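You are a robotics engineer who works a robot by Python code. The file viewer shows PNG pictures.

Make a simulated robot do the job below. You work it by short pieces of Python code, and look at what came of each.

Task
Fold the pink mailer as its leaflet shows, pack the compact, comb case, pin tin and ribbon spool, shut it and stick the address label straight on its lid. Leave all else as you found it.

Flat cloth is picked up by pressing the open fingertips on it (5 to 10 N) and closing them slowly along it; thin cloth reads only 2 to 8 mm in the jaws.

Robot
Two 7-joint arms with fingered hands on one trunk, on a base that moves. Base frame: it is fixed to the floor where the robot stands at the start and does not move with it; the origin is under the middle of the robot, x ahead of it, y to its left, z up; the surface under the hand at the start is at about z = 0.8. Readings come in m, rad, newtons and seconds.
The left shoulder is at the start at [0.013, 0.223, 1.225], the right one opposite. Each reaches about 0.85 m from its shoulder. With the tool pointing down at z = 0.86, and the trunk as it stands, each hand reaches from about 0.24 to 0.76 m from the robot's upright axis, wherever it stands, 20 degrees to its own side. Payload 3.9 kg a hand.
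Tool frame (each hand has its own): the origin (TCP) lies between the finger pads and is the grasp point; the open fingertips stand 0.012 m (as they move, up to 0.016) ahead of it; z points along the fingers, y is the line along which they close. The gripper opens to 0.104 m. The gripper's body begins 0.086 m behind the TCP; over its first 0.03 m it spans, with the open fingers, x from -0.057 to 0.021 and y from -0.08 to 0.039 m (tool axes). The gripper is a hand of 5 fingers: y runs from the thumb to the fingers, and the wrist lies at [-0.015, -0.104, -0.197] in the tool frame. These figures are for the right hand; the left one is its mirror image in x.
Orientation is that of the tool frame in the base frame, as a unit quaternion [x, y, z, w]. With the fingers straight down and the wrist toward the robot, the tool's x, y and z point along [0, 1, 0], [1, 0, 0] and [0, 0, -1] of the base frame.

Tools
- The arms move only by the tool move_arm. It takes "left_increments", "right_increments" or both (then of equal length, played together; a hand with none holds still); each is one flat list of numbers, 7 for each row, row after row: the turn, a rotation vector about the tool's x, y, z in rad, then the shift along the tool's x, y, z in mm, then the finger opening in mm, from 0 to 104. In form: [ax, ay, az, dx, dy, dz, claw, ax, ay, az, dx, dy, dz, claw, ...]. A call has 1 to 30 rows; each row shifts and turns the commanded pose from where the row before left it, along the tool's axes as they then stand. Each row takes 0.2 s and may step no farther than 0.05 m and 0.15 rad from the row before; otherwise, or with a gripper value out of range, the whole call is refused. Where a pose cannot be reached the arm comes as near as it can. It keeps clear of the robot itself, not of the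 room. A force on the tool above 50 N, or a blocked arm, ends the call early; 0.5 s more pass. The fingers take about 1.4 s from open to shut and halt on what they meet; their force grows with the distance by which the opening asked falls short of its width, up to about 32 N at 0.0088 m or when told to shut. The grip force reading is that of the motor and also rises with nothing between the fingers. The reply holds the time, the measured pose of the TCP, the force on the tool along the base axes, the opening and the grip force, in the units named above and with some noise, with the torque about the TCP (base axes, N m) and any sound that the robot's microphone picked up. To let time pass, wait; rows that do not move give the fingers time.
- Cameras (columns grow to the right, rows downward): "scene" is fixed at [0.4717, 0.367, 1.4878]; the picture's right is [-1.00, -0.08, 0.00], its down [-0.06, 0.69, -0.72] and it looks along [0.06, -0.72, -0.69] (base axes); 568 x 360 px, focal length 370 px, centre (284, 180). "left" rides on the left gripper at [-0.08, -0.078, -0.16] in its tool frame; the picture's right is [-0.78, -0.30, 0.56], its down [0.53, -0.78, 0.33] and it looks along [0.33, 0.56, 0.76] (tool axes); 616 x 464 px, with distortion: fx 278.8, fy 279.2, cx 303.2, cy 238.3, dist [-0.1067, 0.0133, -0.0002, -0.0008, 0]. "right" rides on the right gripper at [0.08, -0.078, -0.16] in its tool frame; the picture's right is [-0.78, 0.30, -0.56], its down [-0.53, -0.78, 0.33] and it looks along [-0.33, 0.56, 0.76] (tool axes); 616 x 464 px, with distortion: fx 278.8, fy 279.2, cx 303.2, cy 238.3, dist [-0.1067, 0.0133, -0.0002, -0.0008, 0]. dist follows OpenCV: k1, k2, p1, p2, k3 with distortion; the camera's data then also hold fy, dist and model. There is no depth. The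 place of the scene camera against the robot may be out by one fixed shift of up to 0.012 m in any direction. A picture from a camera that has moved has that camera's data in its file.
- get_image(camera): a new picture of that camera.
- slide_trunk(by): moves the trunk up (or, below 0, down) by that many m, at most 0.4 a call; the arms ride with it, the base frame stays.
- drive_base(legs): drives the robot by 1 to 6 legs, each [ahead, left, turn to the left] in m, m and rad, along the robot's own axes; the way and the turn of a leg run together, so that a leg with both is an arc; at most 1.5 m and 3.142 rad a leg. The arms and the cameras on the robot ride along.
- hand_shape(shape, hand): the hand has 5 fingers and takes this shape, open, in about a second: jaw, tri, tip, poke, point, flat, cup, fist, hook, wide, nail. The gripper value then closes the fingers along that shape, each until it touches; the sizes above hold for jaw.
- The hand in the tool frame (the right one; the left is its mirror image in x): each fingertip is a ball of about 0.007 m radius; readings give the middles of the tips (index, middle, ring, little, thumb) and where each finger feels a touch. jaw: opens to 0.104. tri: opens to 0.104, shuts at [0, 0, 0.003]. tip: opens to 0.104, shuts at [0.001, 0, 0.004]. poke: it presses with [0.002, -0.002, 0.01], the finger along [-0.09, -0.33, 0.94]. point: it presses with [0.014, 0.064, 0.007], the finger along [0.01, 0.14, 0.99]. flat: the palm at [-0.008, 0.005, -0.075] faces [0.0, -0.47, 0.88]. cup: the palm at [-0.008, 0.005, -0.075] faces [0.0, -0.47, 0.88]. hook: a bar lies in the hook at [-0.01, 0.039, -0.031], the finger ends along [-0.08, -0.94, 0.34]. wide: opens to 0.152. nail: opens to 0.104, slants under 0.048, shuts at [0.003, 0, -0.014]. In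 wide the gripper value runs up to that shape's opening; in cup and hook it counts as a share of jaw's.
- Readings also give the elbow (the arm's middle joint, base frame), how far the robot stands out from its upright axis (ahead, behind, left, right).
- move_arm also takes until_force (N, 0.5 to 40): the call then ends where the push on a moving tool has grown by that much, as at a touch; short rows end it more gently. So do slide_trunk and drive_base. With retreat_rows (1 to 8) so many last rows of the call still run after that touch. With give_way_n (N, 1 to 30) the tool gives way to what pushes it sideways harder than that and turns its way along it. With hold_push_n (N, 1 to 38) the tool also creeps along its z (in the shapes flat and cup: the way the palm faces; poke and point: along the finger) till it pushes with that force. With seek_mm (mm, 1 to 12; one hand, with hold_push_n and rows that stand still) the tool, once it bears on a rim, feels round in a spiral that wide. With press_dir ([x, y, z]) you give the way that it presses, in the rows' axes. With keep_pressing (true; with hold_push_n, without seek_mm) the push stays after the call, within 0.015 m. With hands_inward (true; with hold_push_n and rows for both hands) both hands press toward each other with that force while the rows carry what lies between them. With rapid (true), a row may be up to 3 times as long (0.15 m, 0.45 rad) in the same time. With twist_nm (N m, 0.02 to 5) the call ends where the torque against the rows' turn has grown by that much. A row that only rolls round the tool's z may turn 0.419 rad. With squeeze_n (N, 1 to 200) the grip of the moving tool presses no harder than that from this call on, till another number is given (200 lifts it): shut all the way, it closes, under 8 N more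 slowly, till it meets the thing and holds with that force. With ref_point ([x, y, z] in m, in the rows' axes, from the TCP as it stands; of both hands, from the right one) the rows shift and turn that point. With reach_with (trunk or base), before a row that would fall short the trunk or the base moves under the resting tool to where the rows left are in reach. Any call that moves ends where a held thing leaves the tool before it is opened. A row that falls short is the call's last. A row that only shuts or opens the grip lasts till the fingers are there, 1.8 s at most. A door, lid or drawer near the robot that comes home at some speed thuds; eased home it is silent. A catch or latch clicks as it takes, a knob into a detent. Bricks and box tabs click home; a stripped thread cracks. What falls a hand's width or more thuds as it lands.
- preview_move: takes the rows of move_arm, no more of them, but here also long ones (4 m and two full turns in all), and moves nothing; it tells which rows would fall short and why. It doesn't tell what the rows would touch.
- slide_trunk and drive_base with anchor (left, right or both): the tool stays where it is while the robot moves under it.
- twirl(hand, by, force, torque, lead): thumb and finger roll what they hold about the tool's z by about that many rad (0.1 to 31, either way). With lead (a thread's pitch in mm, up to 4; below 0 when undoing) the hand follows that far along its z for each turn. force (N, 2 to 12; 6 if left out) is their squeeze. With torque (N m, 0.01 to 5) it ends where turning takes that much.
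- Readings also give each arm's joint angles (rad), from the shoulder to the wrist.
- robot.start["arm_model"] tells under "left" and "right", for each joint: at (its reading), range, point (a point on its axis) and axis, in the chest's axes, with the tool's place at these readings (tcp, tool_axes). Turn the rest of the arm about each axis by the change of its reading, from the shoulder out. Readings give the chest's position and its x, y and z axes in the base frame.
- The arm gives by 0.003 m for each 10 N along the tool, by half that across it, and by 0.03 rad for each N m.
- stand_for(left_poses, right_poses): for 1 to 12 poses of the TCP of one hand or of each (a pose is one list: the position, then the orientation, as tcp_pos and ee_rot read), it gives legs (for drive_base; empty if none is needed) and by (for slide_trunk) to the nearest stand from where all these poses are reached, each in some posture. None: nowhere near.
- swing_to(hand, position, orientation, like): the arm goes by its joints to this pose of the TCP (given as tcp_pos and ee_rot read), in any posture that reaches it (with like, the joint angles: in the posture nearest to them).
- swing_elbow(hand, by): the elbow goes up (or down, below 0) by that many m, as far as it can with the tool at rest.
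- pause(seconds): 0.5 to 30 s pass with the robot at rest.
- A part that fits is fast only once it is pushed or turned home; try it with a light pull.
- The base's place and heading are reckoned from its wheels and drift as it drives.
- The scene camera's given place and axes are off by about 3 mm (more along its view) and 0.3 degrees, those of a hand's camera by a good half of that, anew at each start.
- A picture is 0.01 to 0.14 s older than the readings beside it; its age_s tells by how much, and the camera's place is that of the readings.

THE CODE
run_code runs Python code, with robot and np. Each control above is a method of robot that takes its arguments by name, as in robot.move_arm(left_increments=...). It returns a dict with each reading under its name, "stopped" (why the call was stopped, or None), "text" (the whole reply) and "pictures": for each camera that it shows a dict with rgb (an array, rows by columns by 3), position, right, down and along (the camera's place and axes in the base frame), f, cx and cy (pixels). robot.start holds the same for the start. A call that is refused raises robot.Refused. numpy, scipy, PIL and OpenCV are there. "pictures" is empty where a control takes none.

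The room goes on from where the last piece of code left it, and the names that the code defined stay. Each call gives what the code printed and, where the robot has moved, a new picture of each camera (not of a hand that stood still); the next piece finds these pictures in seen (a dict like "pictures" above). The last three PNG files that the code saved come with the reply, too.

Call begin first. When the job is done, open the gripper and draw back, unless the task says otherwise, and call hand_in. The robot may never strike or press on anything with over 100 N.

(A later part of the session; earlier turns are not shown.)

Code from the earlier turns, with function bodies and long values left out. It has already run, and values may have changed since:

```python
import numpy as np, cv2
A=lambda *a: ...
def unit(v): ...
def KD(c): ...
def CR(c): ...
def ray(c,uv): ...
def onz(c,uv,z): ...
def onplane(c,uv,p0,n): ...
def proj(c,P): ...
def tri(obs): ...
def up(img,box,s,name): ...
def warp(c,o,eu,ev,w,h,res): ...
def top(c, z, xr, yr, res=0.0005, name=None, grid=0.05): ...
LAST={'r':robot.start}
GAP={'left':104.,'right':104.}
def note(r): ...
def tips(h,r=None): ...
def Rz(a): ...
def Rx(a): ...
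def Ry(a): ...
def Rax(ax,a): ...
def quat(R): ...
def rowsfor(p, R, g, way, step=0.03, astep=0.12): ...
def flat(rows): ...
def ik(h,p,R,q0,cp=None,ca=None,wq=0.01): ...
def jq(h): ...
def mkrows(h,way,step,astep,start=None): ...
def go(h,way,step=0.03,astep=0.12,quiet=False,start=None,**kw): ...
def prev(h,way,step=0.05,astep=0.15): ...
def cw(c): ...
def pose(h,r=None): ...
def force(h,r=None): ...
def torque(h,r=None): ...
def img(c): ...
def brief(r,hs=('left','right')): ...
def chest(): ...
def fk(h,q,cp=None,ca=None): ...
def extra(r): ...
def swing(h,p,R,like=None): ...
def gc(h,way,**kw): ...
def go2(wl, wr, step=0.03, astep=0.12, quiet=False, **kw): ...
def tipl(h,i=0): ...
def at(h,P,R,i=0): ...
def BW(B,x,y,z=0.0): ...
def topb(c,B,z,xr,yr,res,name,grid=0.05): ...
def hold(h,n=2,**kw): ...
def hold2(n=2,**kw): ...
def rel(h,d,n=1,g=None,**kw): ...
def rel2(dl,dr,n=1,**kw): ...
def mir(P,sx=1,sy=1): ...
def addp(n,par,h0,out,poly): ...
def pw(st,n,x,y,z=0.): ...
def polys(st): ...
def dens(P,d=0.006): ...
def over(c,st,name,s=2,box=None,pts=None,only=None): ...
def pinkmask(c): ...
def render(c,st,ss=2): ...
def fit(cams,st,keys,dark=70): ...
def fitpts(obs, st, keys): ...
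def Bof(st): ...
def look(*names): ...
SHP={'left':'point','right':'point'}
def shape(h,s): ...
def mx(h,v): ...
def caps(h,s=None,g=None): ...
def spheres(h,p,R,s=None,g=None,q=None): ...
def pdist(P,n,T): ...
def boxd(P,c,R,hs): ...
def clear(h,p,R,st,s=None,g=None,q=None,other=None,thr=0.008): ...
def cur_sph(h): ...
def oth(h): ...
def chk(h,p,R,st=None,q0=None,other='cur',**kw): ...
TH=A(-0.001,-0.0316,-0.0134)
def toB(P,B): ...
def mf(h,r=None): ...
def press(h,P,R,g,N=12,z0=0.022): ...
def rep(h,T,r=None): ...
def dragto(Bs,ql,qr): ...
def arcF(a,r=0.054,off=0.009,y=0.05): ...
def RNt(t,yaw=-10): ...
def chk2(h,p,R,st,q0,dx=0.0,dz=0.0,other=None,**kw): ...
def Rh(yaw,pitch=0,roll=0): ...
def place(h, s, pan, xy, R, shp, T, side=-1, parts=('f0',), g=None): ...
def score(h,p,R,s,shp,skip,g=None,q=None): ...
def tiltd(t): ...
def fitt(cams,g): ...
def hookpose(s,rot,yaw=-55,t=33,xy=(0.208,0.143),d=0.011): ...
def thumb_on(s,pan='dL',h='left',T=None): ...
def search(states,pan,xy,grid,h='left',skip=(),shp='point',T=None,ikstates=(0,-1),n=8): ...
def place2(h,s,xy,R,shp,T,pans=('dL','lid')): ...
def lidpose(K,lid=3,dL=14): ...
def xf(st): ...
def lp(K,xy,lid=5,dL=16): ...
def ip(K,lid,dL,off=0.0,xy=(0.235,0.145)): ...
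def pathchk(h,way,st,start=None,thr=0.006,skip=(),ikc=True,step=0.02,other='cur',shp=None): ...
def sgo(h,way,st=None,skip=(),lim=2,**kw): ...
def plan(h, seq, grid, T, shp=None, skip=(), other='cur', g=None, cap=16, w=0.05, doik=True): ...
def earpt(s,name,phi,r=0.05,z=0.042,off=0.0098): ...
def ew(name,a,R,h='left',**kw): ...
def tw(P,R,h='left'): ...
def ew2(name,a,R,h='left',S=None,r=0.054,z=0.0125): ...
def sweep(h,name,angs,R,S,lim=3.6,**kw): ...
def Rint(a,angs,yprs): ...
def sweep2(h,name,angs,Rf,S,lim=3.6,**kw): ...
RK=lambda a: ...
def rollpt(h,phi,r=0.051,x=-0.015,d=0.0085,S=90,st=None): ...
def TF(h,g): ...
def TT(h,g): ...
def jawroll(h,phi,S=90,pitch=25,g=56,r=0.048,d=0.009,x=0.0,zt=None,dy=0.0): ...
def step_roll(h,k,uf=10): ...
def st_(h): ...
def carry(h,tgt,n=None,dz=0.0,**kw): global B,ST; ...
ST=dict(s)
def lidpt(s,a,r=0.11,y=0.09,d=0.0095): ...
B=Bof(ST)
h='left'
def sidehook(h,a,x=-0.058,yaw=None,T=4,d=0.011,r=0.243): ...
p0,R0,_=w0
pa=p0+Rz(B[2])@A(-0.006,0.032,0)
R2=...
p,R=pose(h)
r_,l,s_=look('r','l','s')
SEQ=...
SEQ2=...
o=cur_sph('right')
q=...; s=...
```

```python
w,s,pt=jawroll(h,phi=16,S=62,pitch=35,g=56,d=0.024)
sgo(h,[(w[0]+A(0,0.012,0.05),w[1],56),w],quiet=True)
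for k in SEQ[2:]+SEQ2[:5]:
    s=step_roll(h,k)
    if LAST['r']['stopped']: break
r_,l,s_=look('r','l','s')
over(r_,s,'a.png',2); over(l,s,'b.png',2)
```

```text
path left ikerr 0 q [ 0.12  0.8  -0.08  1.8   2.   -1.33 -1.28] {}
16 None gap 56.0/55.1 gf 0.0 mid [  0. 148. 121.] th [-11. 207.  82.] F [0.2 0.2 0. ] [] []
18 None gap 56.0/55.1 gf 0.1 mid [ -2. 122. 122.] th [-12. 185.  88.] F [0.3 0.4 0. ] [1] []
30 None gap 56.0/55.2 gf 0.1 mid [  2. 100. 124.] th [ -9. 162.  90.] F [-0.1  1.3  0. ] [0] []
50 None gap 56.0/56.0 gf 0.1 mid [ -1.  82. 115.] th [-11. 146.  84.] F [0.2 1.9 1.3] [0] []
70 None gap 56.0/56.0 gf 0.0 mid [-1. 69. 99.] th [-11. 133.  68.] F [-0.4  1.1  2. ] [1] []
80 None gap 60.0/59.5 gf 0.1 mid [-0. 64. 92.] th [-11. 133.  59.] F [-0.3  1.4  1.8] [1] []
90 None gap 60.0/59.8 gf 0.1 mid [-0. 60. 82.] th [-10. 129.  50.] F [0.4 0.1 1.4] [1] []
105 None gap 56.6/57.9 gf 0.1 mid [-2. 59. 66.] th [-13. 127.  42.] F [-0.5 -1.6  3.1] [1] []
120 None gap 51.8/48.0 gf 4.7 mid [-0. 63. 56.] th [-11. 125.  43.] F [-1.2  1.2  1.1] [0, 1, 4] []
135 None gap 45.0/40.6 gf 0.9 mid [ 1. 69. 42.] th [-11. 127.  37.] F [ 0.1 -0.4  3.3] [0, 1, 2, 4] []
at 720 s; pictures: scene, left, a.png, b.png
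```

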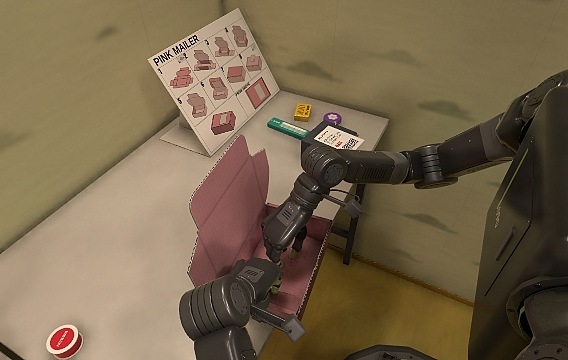

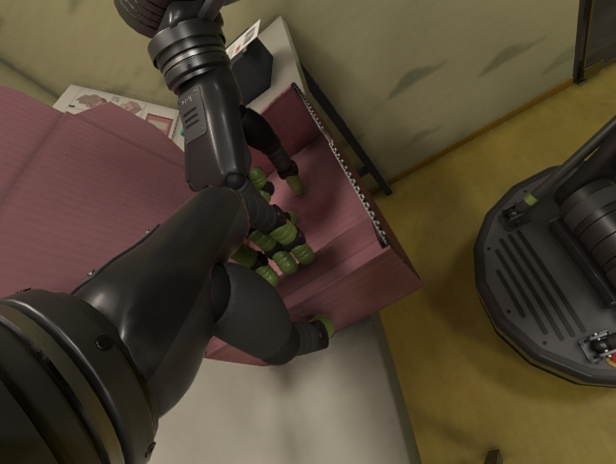

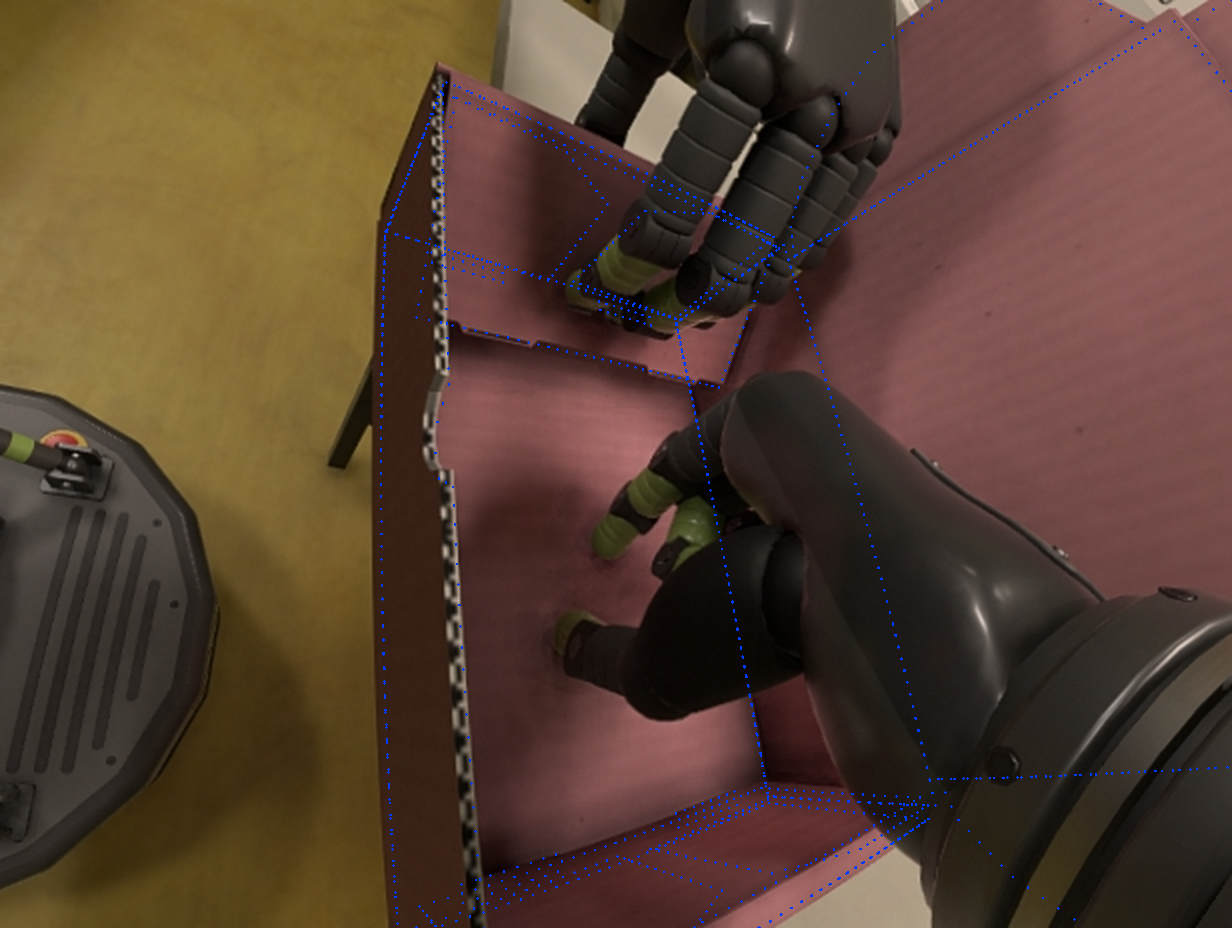

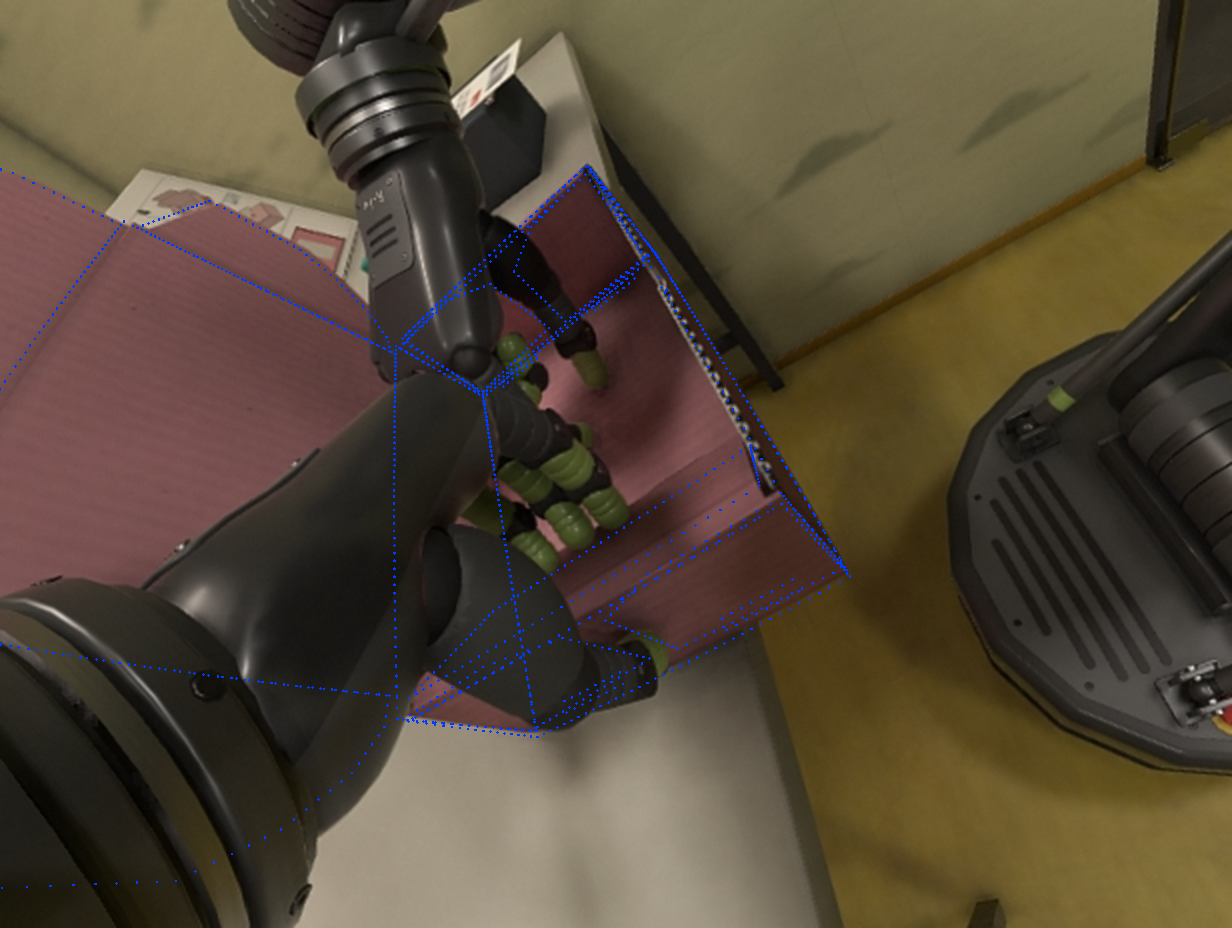

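```python
def st_(h):
    r=LAST['r']; T=tips(h)
    print(r['stopped'],'gap %.1f/%.1f gf %.1f'%(GAP[h],r[h+'_finger_gap']*1000,r[h+'_gripper_force']),'mid',(toB(T[1],B)*1000).round(0),'th',(toB(T[4],B)*1000).round(0),'F',(Rz(B[2]).T@mf(h)).round(1),[i for i,x in enumerate(r.get(h+'_touch') or []) if x is not None],r.get('heard'))
for k in [dict(phi=148,zt=0.033,dy=0.001,r=0.047),dict(phi=160,zt=0.030,dy=0.001,r=0.046)]:
    s=step_roll(h,k)
for g in (22,16,11):
    F=mf(h); rel(h,Rz(B[2])@A(0,0.0025,0)+A(0,0,np.clip((F[2]+1)*0.0004,-0.001,0.003)),2,g=g); st_(h); hold(h,2); st_(h)
r_=img('right'); over(r_,None,'a.png',4,box=(180,0,440,220))
```

```text
148 None gap 36.0/35.5 gf 7.3 mid [ 1. 78. 34.] th [-10. 126.  34.] F [ 0.6 -0.   2.1] [0, 1, 4] []
160 None gap 27.7/27.7 gf 7.5 mid [ 0. 90. 29.] th [ -9. 126.  31.] F [0.7 4.9 2.9] [0, 1, 4] []
None gap 22.0/22.1 gf 5.2 mid [ 0. 90. 29.] th [-11. 124.  32.] F [0.7 2.9 1. ] [0, 1, 4] None
None gap 22.0/21.1 gf 1.7 mid [ 1. 90. 30.] th [-10. 126.  32.] F [0.5 1.  1.1] [0, 1, 4] None
None gap 16.0/18.6 gf 12.8 mid [-0. 94. 29.] th [-10. 127.  32.] F [ 1.  -0.6  1. ] [0, 1, 2, 4] None
None gap 16.0/19.1 gf 9.7 mid [ 0. 94. 29.] th [-10. 126.  32.] F [ 1.2 -1.5  0.2] [0, 1, 2, 4] None
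None gap 11.0/11.8 gf 14.6 mid [  0. 106.  30.] th [-11. 125.  33.] F [0.5 2.5 0.3] [0, 1, 2, 4] None
None gap 11.0/10.6 gf 1.3 mid [ -0. 101.  30.] th [-11. 126.  32.] F [ 0.3  1.7 -0.1] [0, 4] click, click
at 727 s; pictures: scene, left, a.png
```

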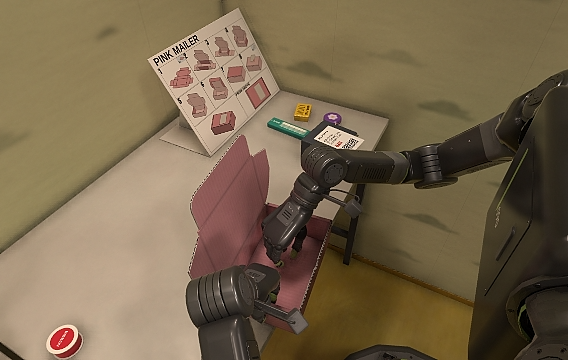

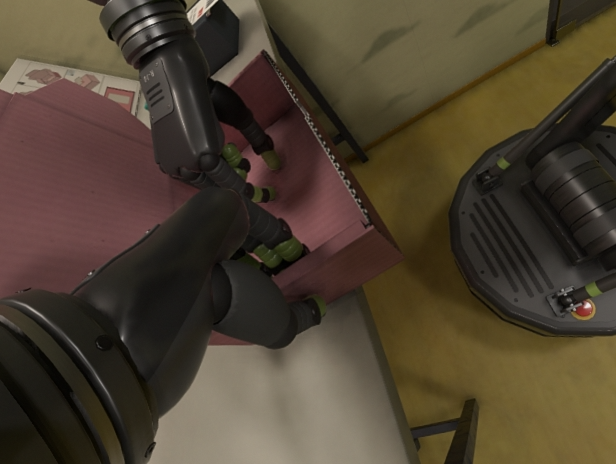

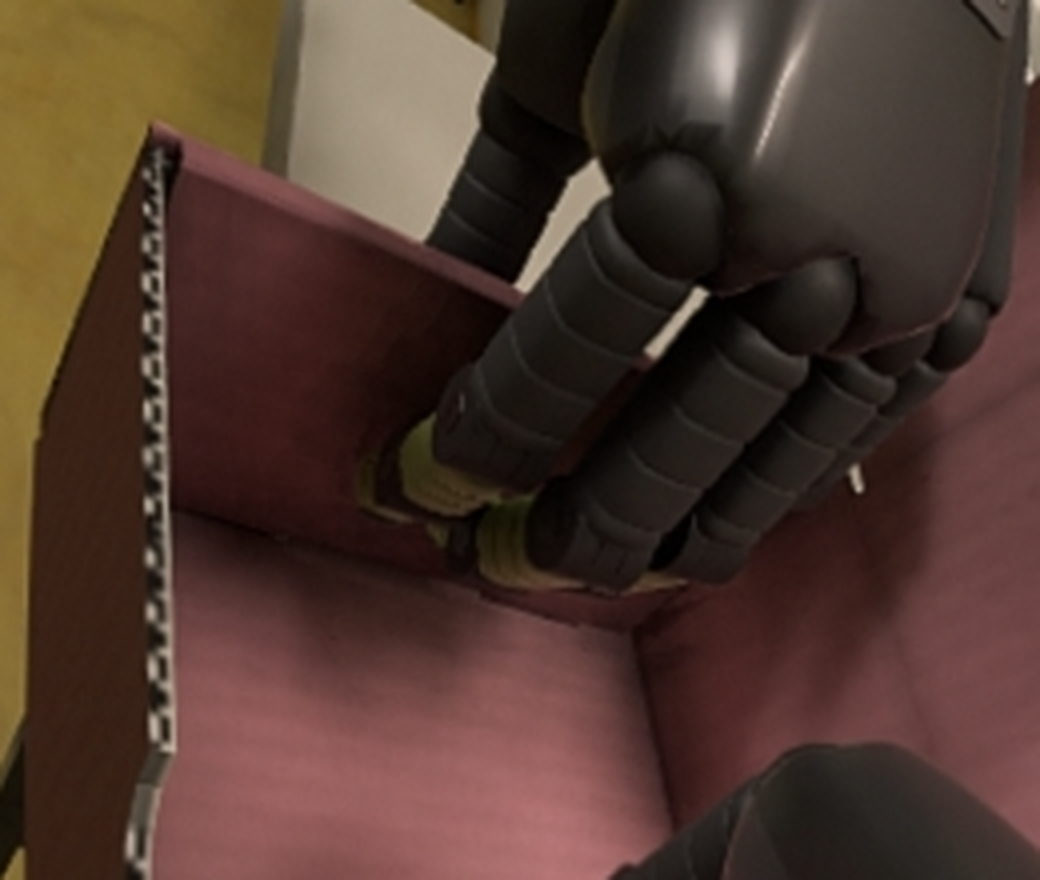

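```python
rel('left',(0,0,0),3,g=30); st_('left'); hold('left',2); st_('left')
ST.update(SL=90,TL=90,IL=90)
r_=img('right'); over(r_,None,'a.png',4,box=(180,0,440,220))
p,R=pose('right')
go('right',[(p+A(0,0,0.012),R,24)],step=0.004,quiet=True)
sgo('right',[(p+A(-0.003,-0.01,0.10),R,24),(BW(B,-0.025,-0.125,0.125),Rh(B[2]+90,0),24)],quiet=True)
shape('right','jaw'); SHP['right']='jaw'
go('right',[(None,None,34,5)],quiet=True)
r_,l,s_=look('r','l','s')
s=fit([r_,l,s_],ST,['x','y','yaw','K','lid']); print(s)
over(r_,s,'b.png',2); over(l,s,'c.png',2)
```

```text
None gap 30.0/29.5 gf 0.1 mid [-0. 91. 30.] th [-12. 135.  33.] F [0.  0.1 0.2] [] None
None gap 30.0/29.5 gf 0.0 mid [-0. 91. 30.] th [-12. 135.  33.] F [-0.  -0.1  0.1] [] None
   path right ikerr 0 q [ 0.7   0.61 -0.51  1.93  1.47 -1.68 -0.76] {}
right jaw tips [[0.0057, 0.0579, 0.003], [-0.0106, 0.0529, 0.0036], [-0.0291, 0.0501, 0.0023], [-0.0429, 0.0479, -0.0141], [0.0004, -0.0587, 0.0015]]
{'x': 0.502, 'y': 0.1349, 'yaw': 6.7886, 'F': 89, 'K': 85.7416, 'lid': -4.1576, 'dL': 11, 'eFL': 92, 'eKL': 92, 'eFR': 91, 'eKR': 91, 'SR': 90, 'TR': 90, 'IR': 90, 'SL': 90, 'TL': 90, 'IL': 90}
at 736 s; pictures: scene, right, left, a.png, b.png, c.png
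```

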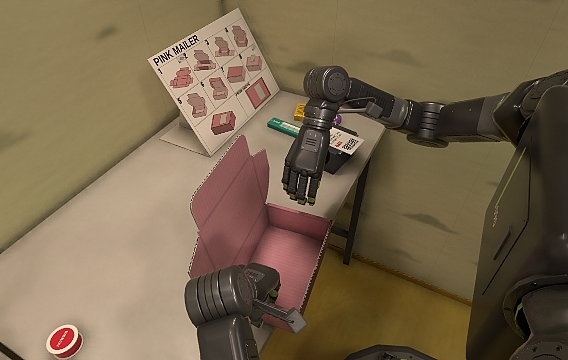

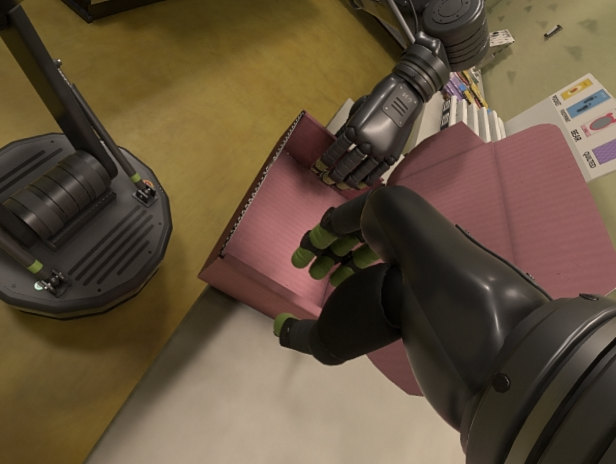

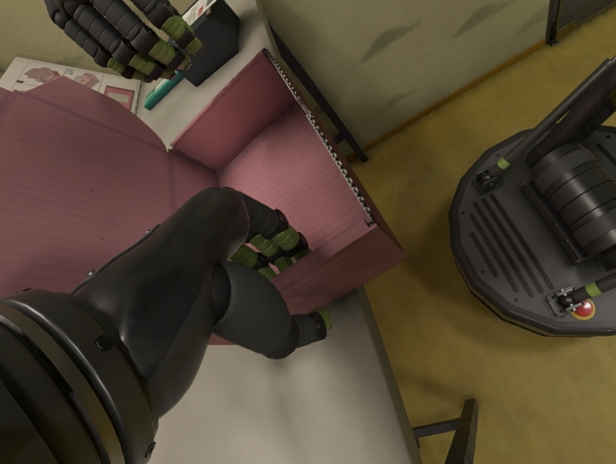

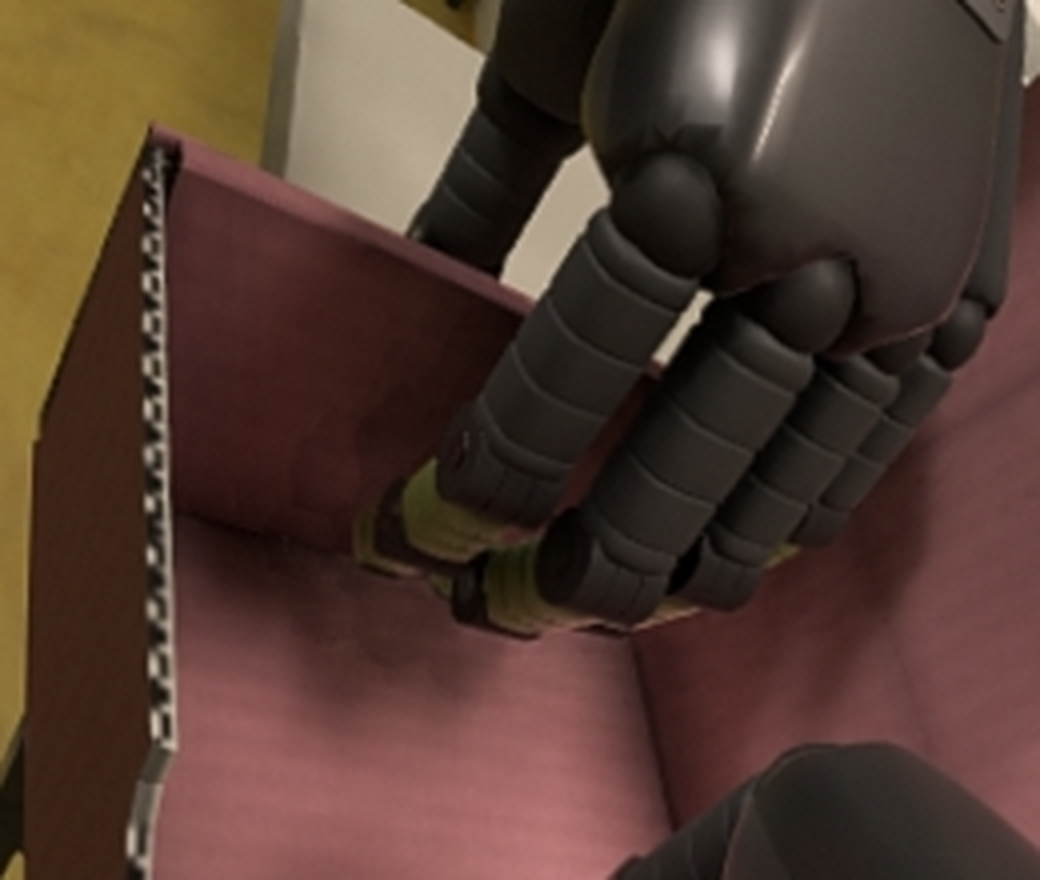

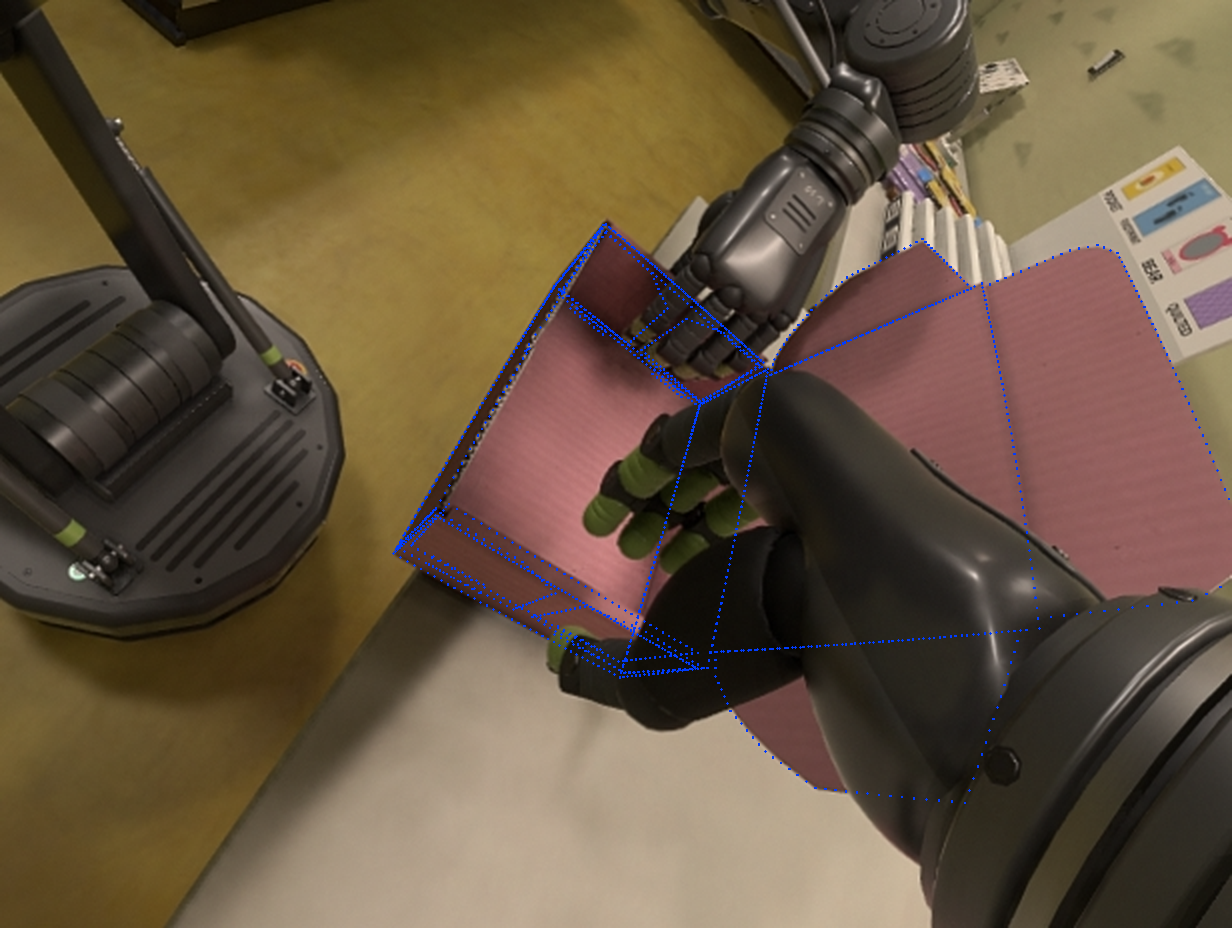

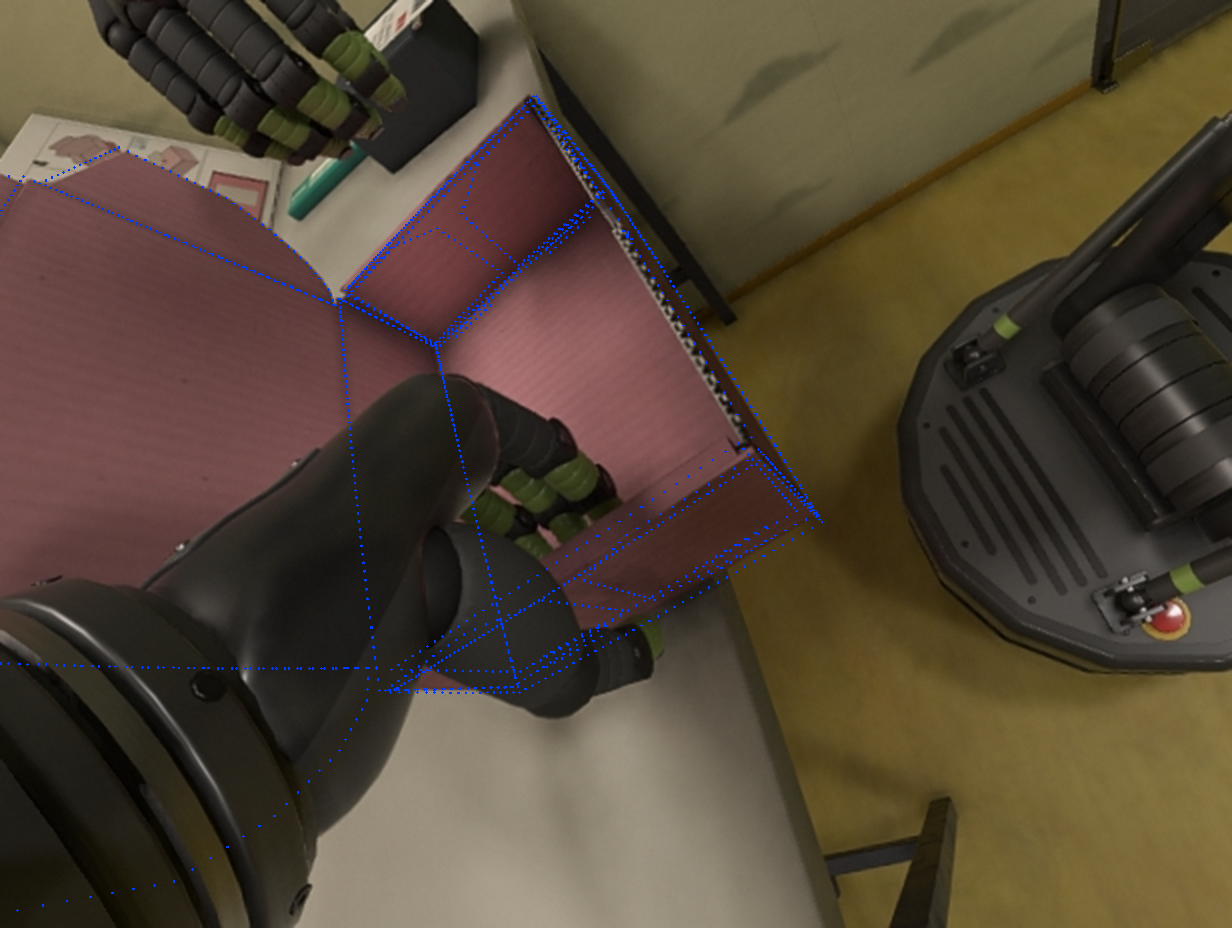

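```python
ST=dict(s); B=Bof(ST)
Rr=Rh(B[2]+90,0); Pr=BW(B,-0.011,-0.1135,0.045); Rl=Rh(B[2]-90,0); Pl=BW(B,-0.011,0.1130,0.045)
sgo('right',[(Pr+A(0,0,0.05),Rr,34),(Pr,Rr,34)],quiet=True,step=0.015)
go('left',[(Pl,Rl,30)],quiet=True,step=0.008)
GAP['left']=GAP['right']=16; hold2(3); GAP['left']=GAP['right']=3; hold2(5,squeeze_n=8); st_('left'); st_('right')
def carry2(tgt,dz=0.0):
    global B
    c0=A(ST['x'],ST['y'],0); c1=A(tgt[0],tgt[1],0); da=tgt[2]-ST['yaw']; n=max(2,int(max(abs(da)/2.5,np.linalg.norm(c1-c0)/0.012))+1); W={}
    for h in ('left','right'):
        p,R=pose(h); W[h]=[(c0+(c1-c0)*i/n+Rz(da*i/n)@(p-c0)+A(0,0,dz),Rz(da*i/n)@R,GAP[h],1) for i in range(1,n+1)]
        q=jq(h)
        for w in W[h][::3]+[W[h][-1]]:
            q,e,ea=ik(h,w[0],w[1],q)
            if e>0.003: raise Exception('reach')
        print(h,q.round(2),clear(h,w[0],w[1],None,q=q,thr=0.02))
    go2(W['left'],W['right'],quiet=True); ST.update(x=tgt[0],y=tgt[1],yaw=tgt[2]); B=Bof(ST); st_('left'); st_('right')
carry2((0.585,0.125,0.0))
GAP['left']=GAP['right']=16; hold2(3,squeeze_n=200); GAP['left']=GAP['right']=34; hold2(3)
rel2((-0.005,0,0.065),(-0.005,0,0.065),3)
r_,l,s_=look('r','l','s')
s=fit([r_,l,s_],ST,['x','y','yaw','K','lid']); print(s)
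over(r_,s,'b.png',2); over(l,s,'c.png',2)
```

```text
path right ikerr 0 q [ 0.61  0.58 -0.62  1.81  1.35 -1.52 -0.9 ] {}
None gap 3.0/7.7 gf 7.8 mid [ -1. 103.  43.] th [-13. 124.  44.] F [-0.2 -1.2 -0.1] [0, 1, 2, 3, 4] None
None gap 3.0/8.8 gf 8.3 mid [   2. -102.   42.] th [ -10. -123.   42.] F [ 0.1  1.3 -0. ] [0, 1, 2, 3, 4] None
left [ 0.78  0.48 -0.7   1.54  1.33 -1.48 -0.92] {}
right [ 0.73  0.5  -0.61  1.55  1.32 -1.51 -0.95] {}
None gap 3.0/8.2 gf 8.2 mid [  0. 102.  44.] th [-11. 123.  44.] F [ 0.3 -2.4  0. ] [0, 1, 2, 3, 4] None
None gap 3.0/8.7 gf 8.0 mid [   0. -102.   43.] th [ -12. -122.   43.] F [-0.   2.2  0.6] [0, 1, 2, 3, 4] None
{'x': 0.5861, 'y': 0.1249, 'yaw': -0.3106, 'F': 89, 'K': 86.3451, 'lid': -4.827, 'dL': 11, 'eFL': 92, 'eKL': 92, 'eFR': 91, 'eKR': 91, 'SR': 90, 'TR': 90, 'IR': 90, 'SL': 90, 'TL': 90, 'IL': 90}
at 750 s; pictures: scene, right, left, b.png, c.png
```

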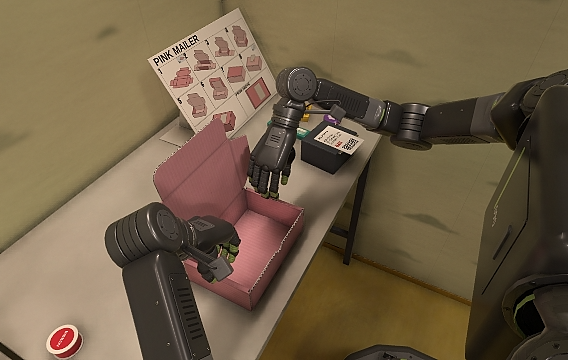

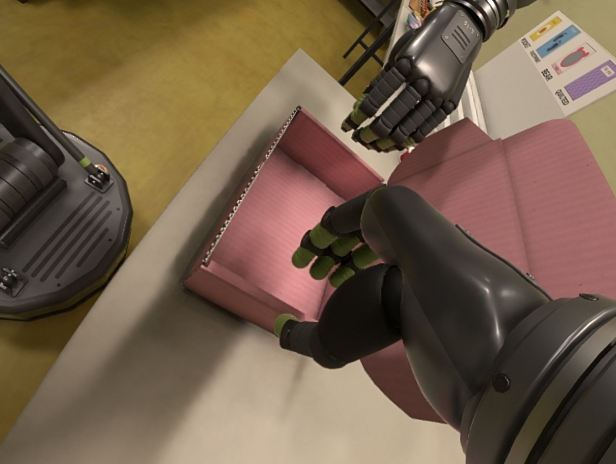

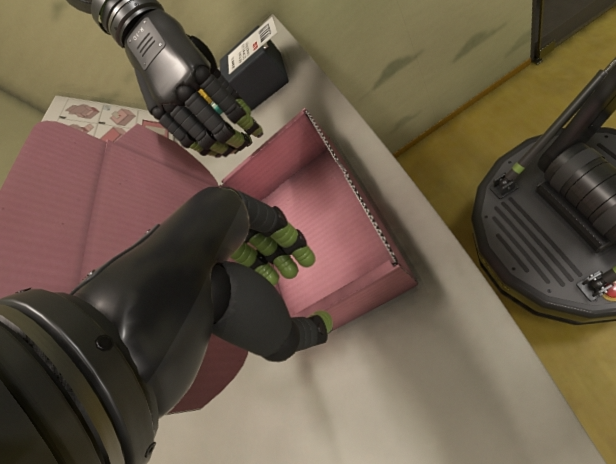

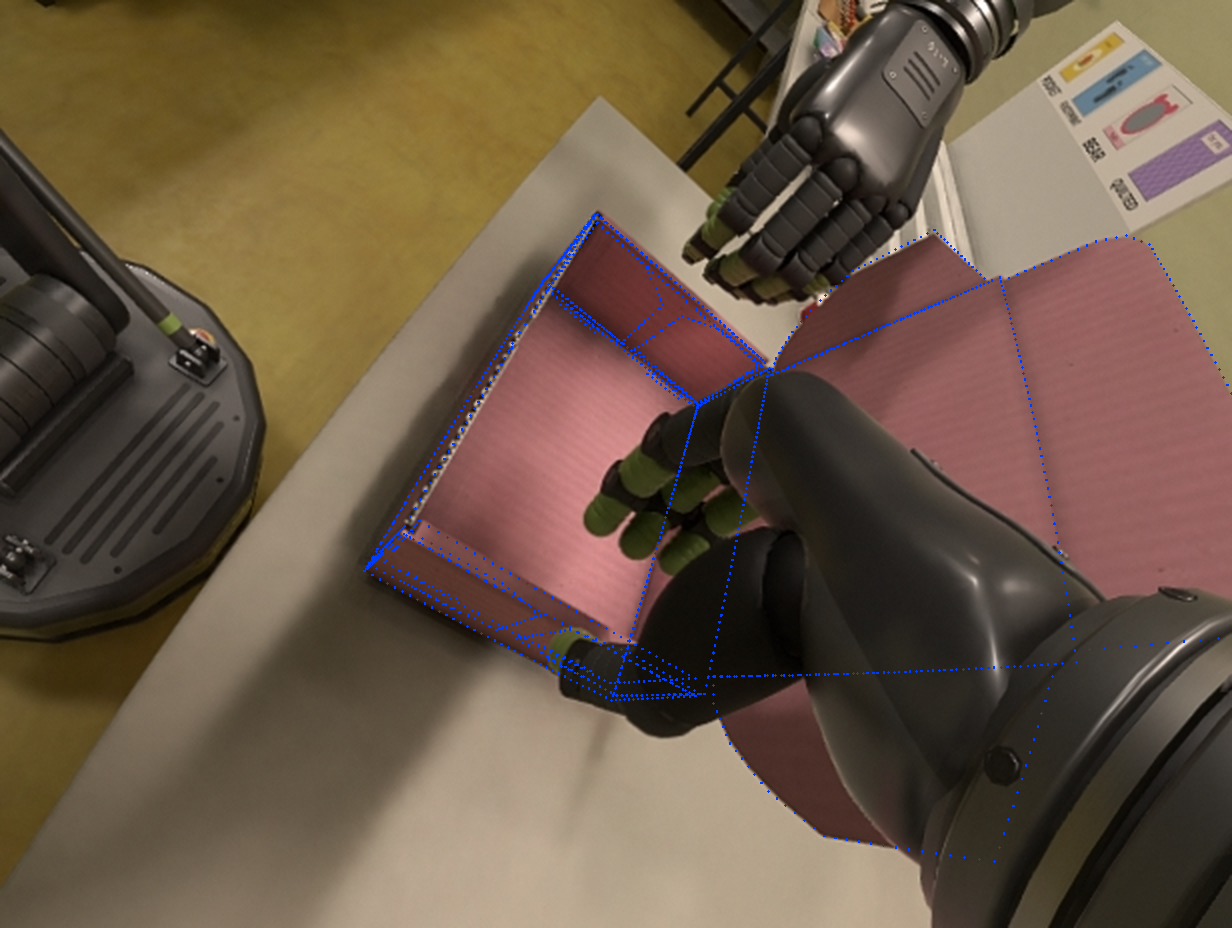

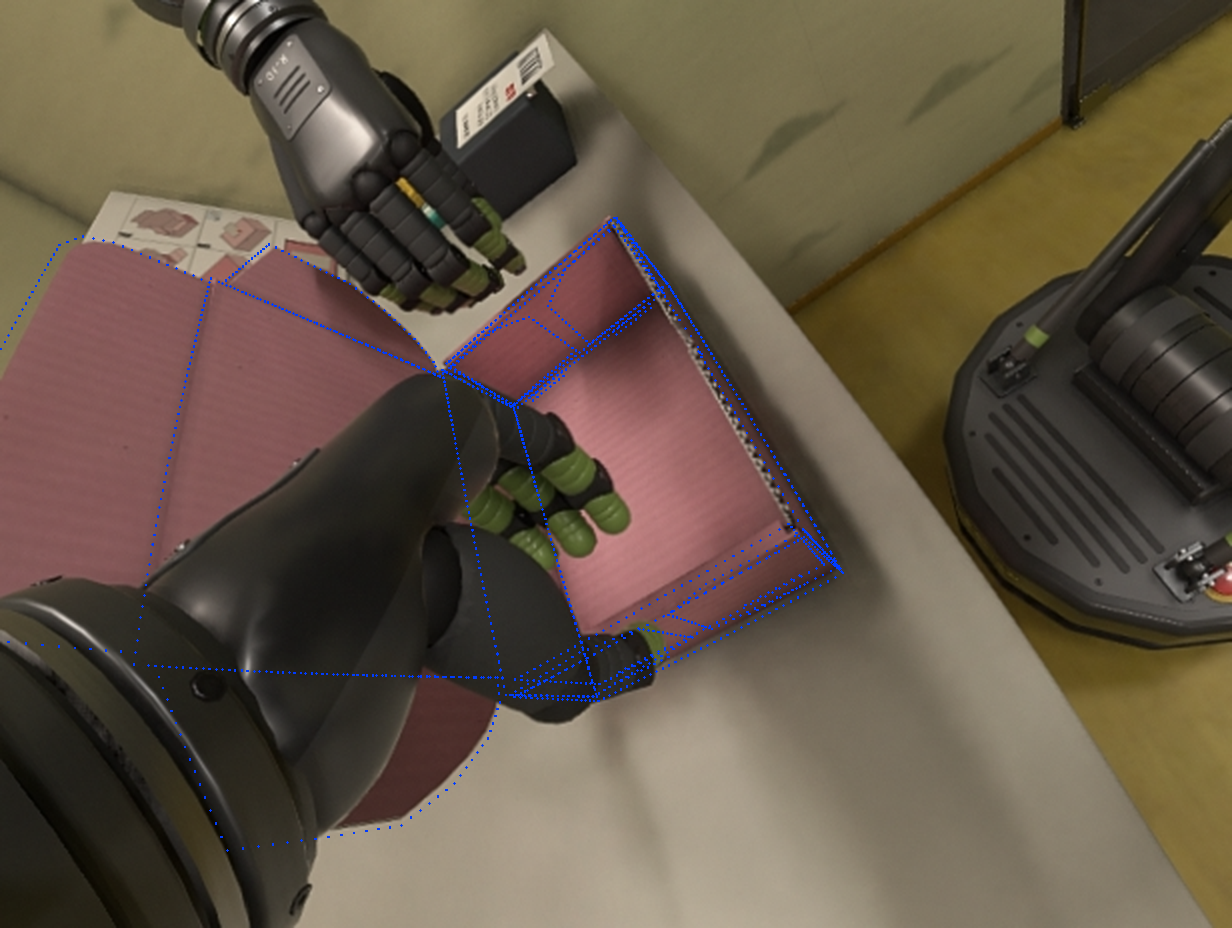

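```python
ST=dict(s); B=Bof(ST)
sgo('left',[(A(0.53,0.30,0.96),Rh(-60,5),34)],quiet=True)
sgo('right',[(A(0.54,-0.06,0.97),Rh(70,0),34),(A(0.58,-0.26,0.98),Rh(10,0),34),(A(0.60,-0.36,0.97),Rh(-15,0),34)])
I1=img('right'); up(I1,(0,0,616,464),2,'a.png')
top(I1,0.82,(0.45,0.88),(-0.53,-0.15),0.0005,'b.png')
```

```text
path left ikerr 0 q [ 0.65  0.75 -0.42  2.06  1.28 -1.44 -0.24] {}
   path right ikerr 0 q [ 0.46  1.03 -0.01  1.69  0.85 -1.44  0.36] {}
t=755.1 stop=None
  r p=[ 0.6002 -0.3583  0.9689] F=[0.2 0.2 1. ] T=[-0.   -0.02 -0.01] gap=35.3 gf=0.3 el=[ 0.22 -0.37  1.04]
    err mm [ 0.2  1.7 -1.1] deg 0.2 q [ 0.46  1.04 -0.03  1.72  0.85 -1.44  0.38]
at 755 s; pictures: scene, right, left, a.png, b.png
```

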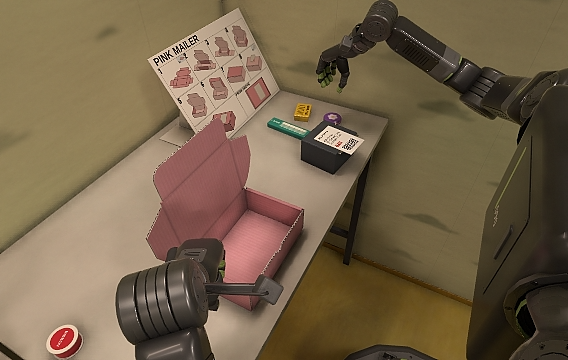

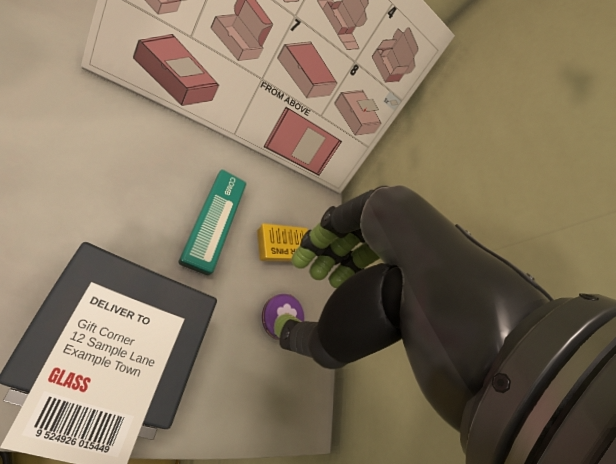

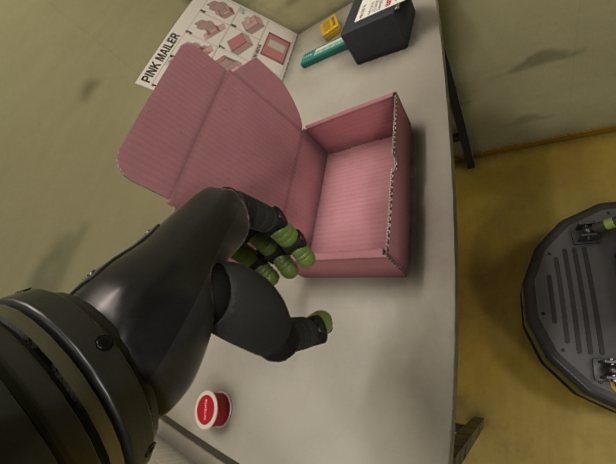

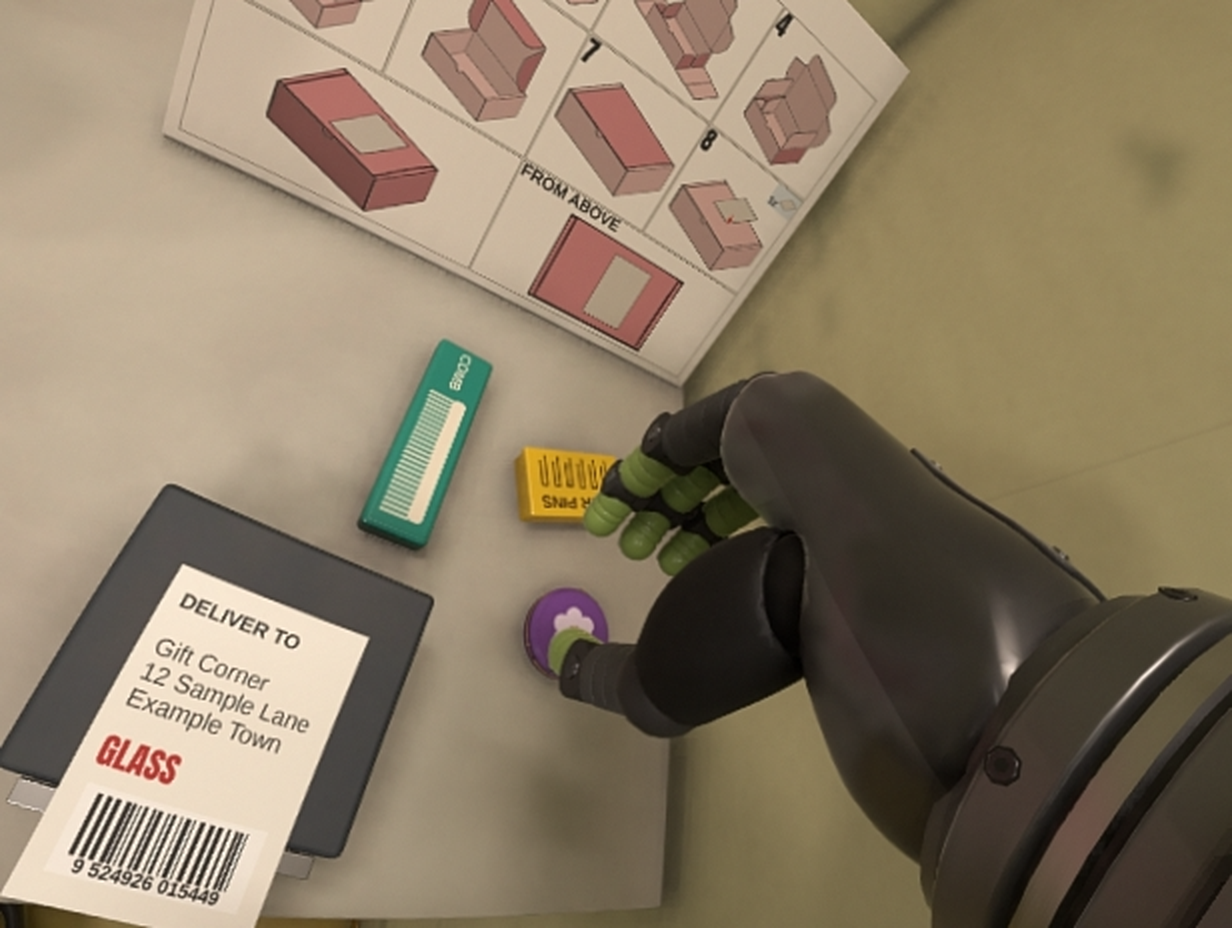

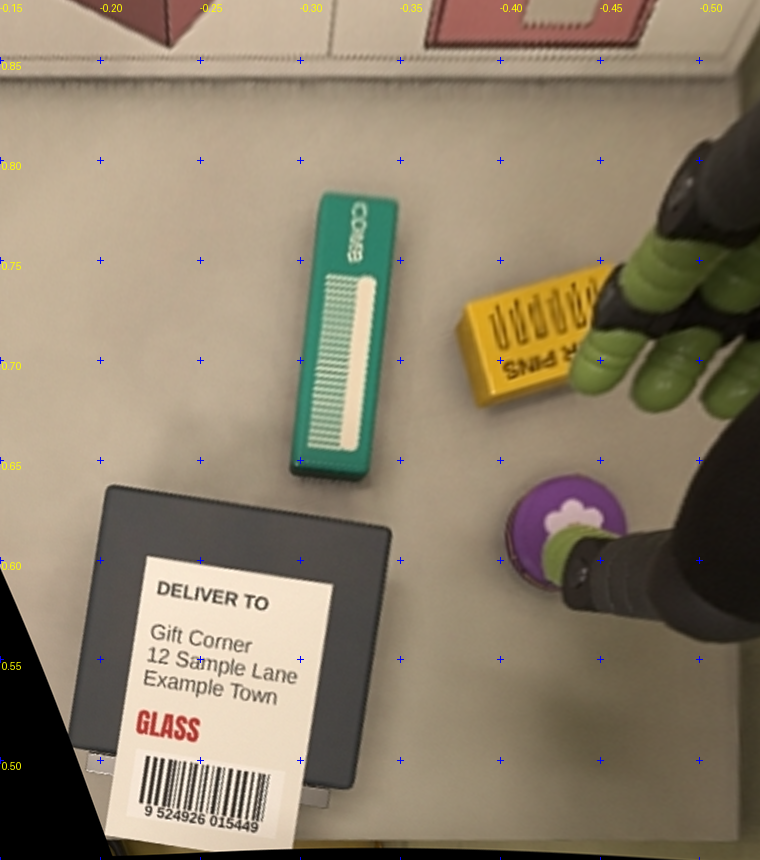

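```python
sgo('right',[(A(0.67,-0.42,0.95),Rh(-30,0),34)])
I2=img('right'); up(I2,(0,0,616,464),2,'a.png')
sgo('right',[(A(0.62,-0.40,0.97),Rh(-25,0),34),(A(0.53,-0.40,0.95),Rh(-25,5),34)])
I3=img('right'); up(I3,(0,0,616,464),2,'b.png')
```

```text
path right ikerr 0 q [ 0.78  0.89 -0.21  1.28  0.61 -1.38  0.4 ] {}
t=756.6 stop=None
  r p=[ 0.6704 -0.4214  0.9516] F=[0.8 0.1 0.3] T=[0.01 0.   0.02] gap=35.3 gf=0.0 el=[ 0.29 -0.34  1.04]
    err mm [ 0.4 -1.4  1.6] deg 0.5 q [ 0.79  0.9  -0.22  1.29  0.61 -1.39  0.41]
   path right ikerr 0 q [-0.04  0.98  0.45  1.92  0.74 -1.4   0.46] {}
t=758.4 stop=None
  r p=[ 0.5294 -0.4002  0.9481] F=[-0.3 -0.4  0.3] T=[-0.01  0.03 -0.01] gap=35.3 gf=0.0 el=[ 0.14 -0.38  1.02]
    err mm [-0.6 -0.2 -1.9] deg 0.4 q [-0.09  1.03  0.44  1.93  0.76 -1.36  0.52]
at 758 s; pictures: scene, right, a.png, b.png
```

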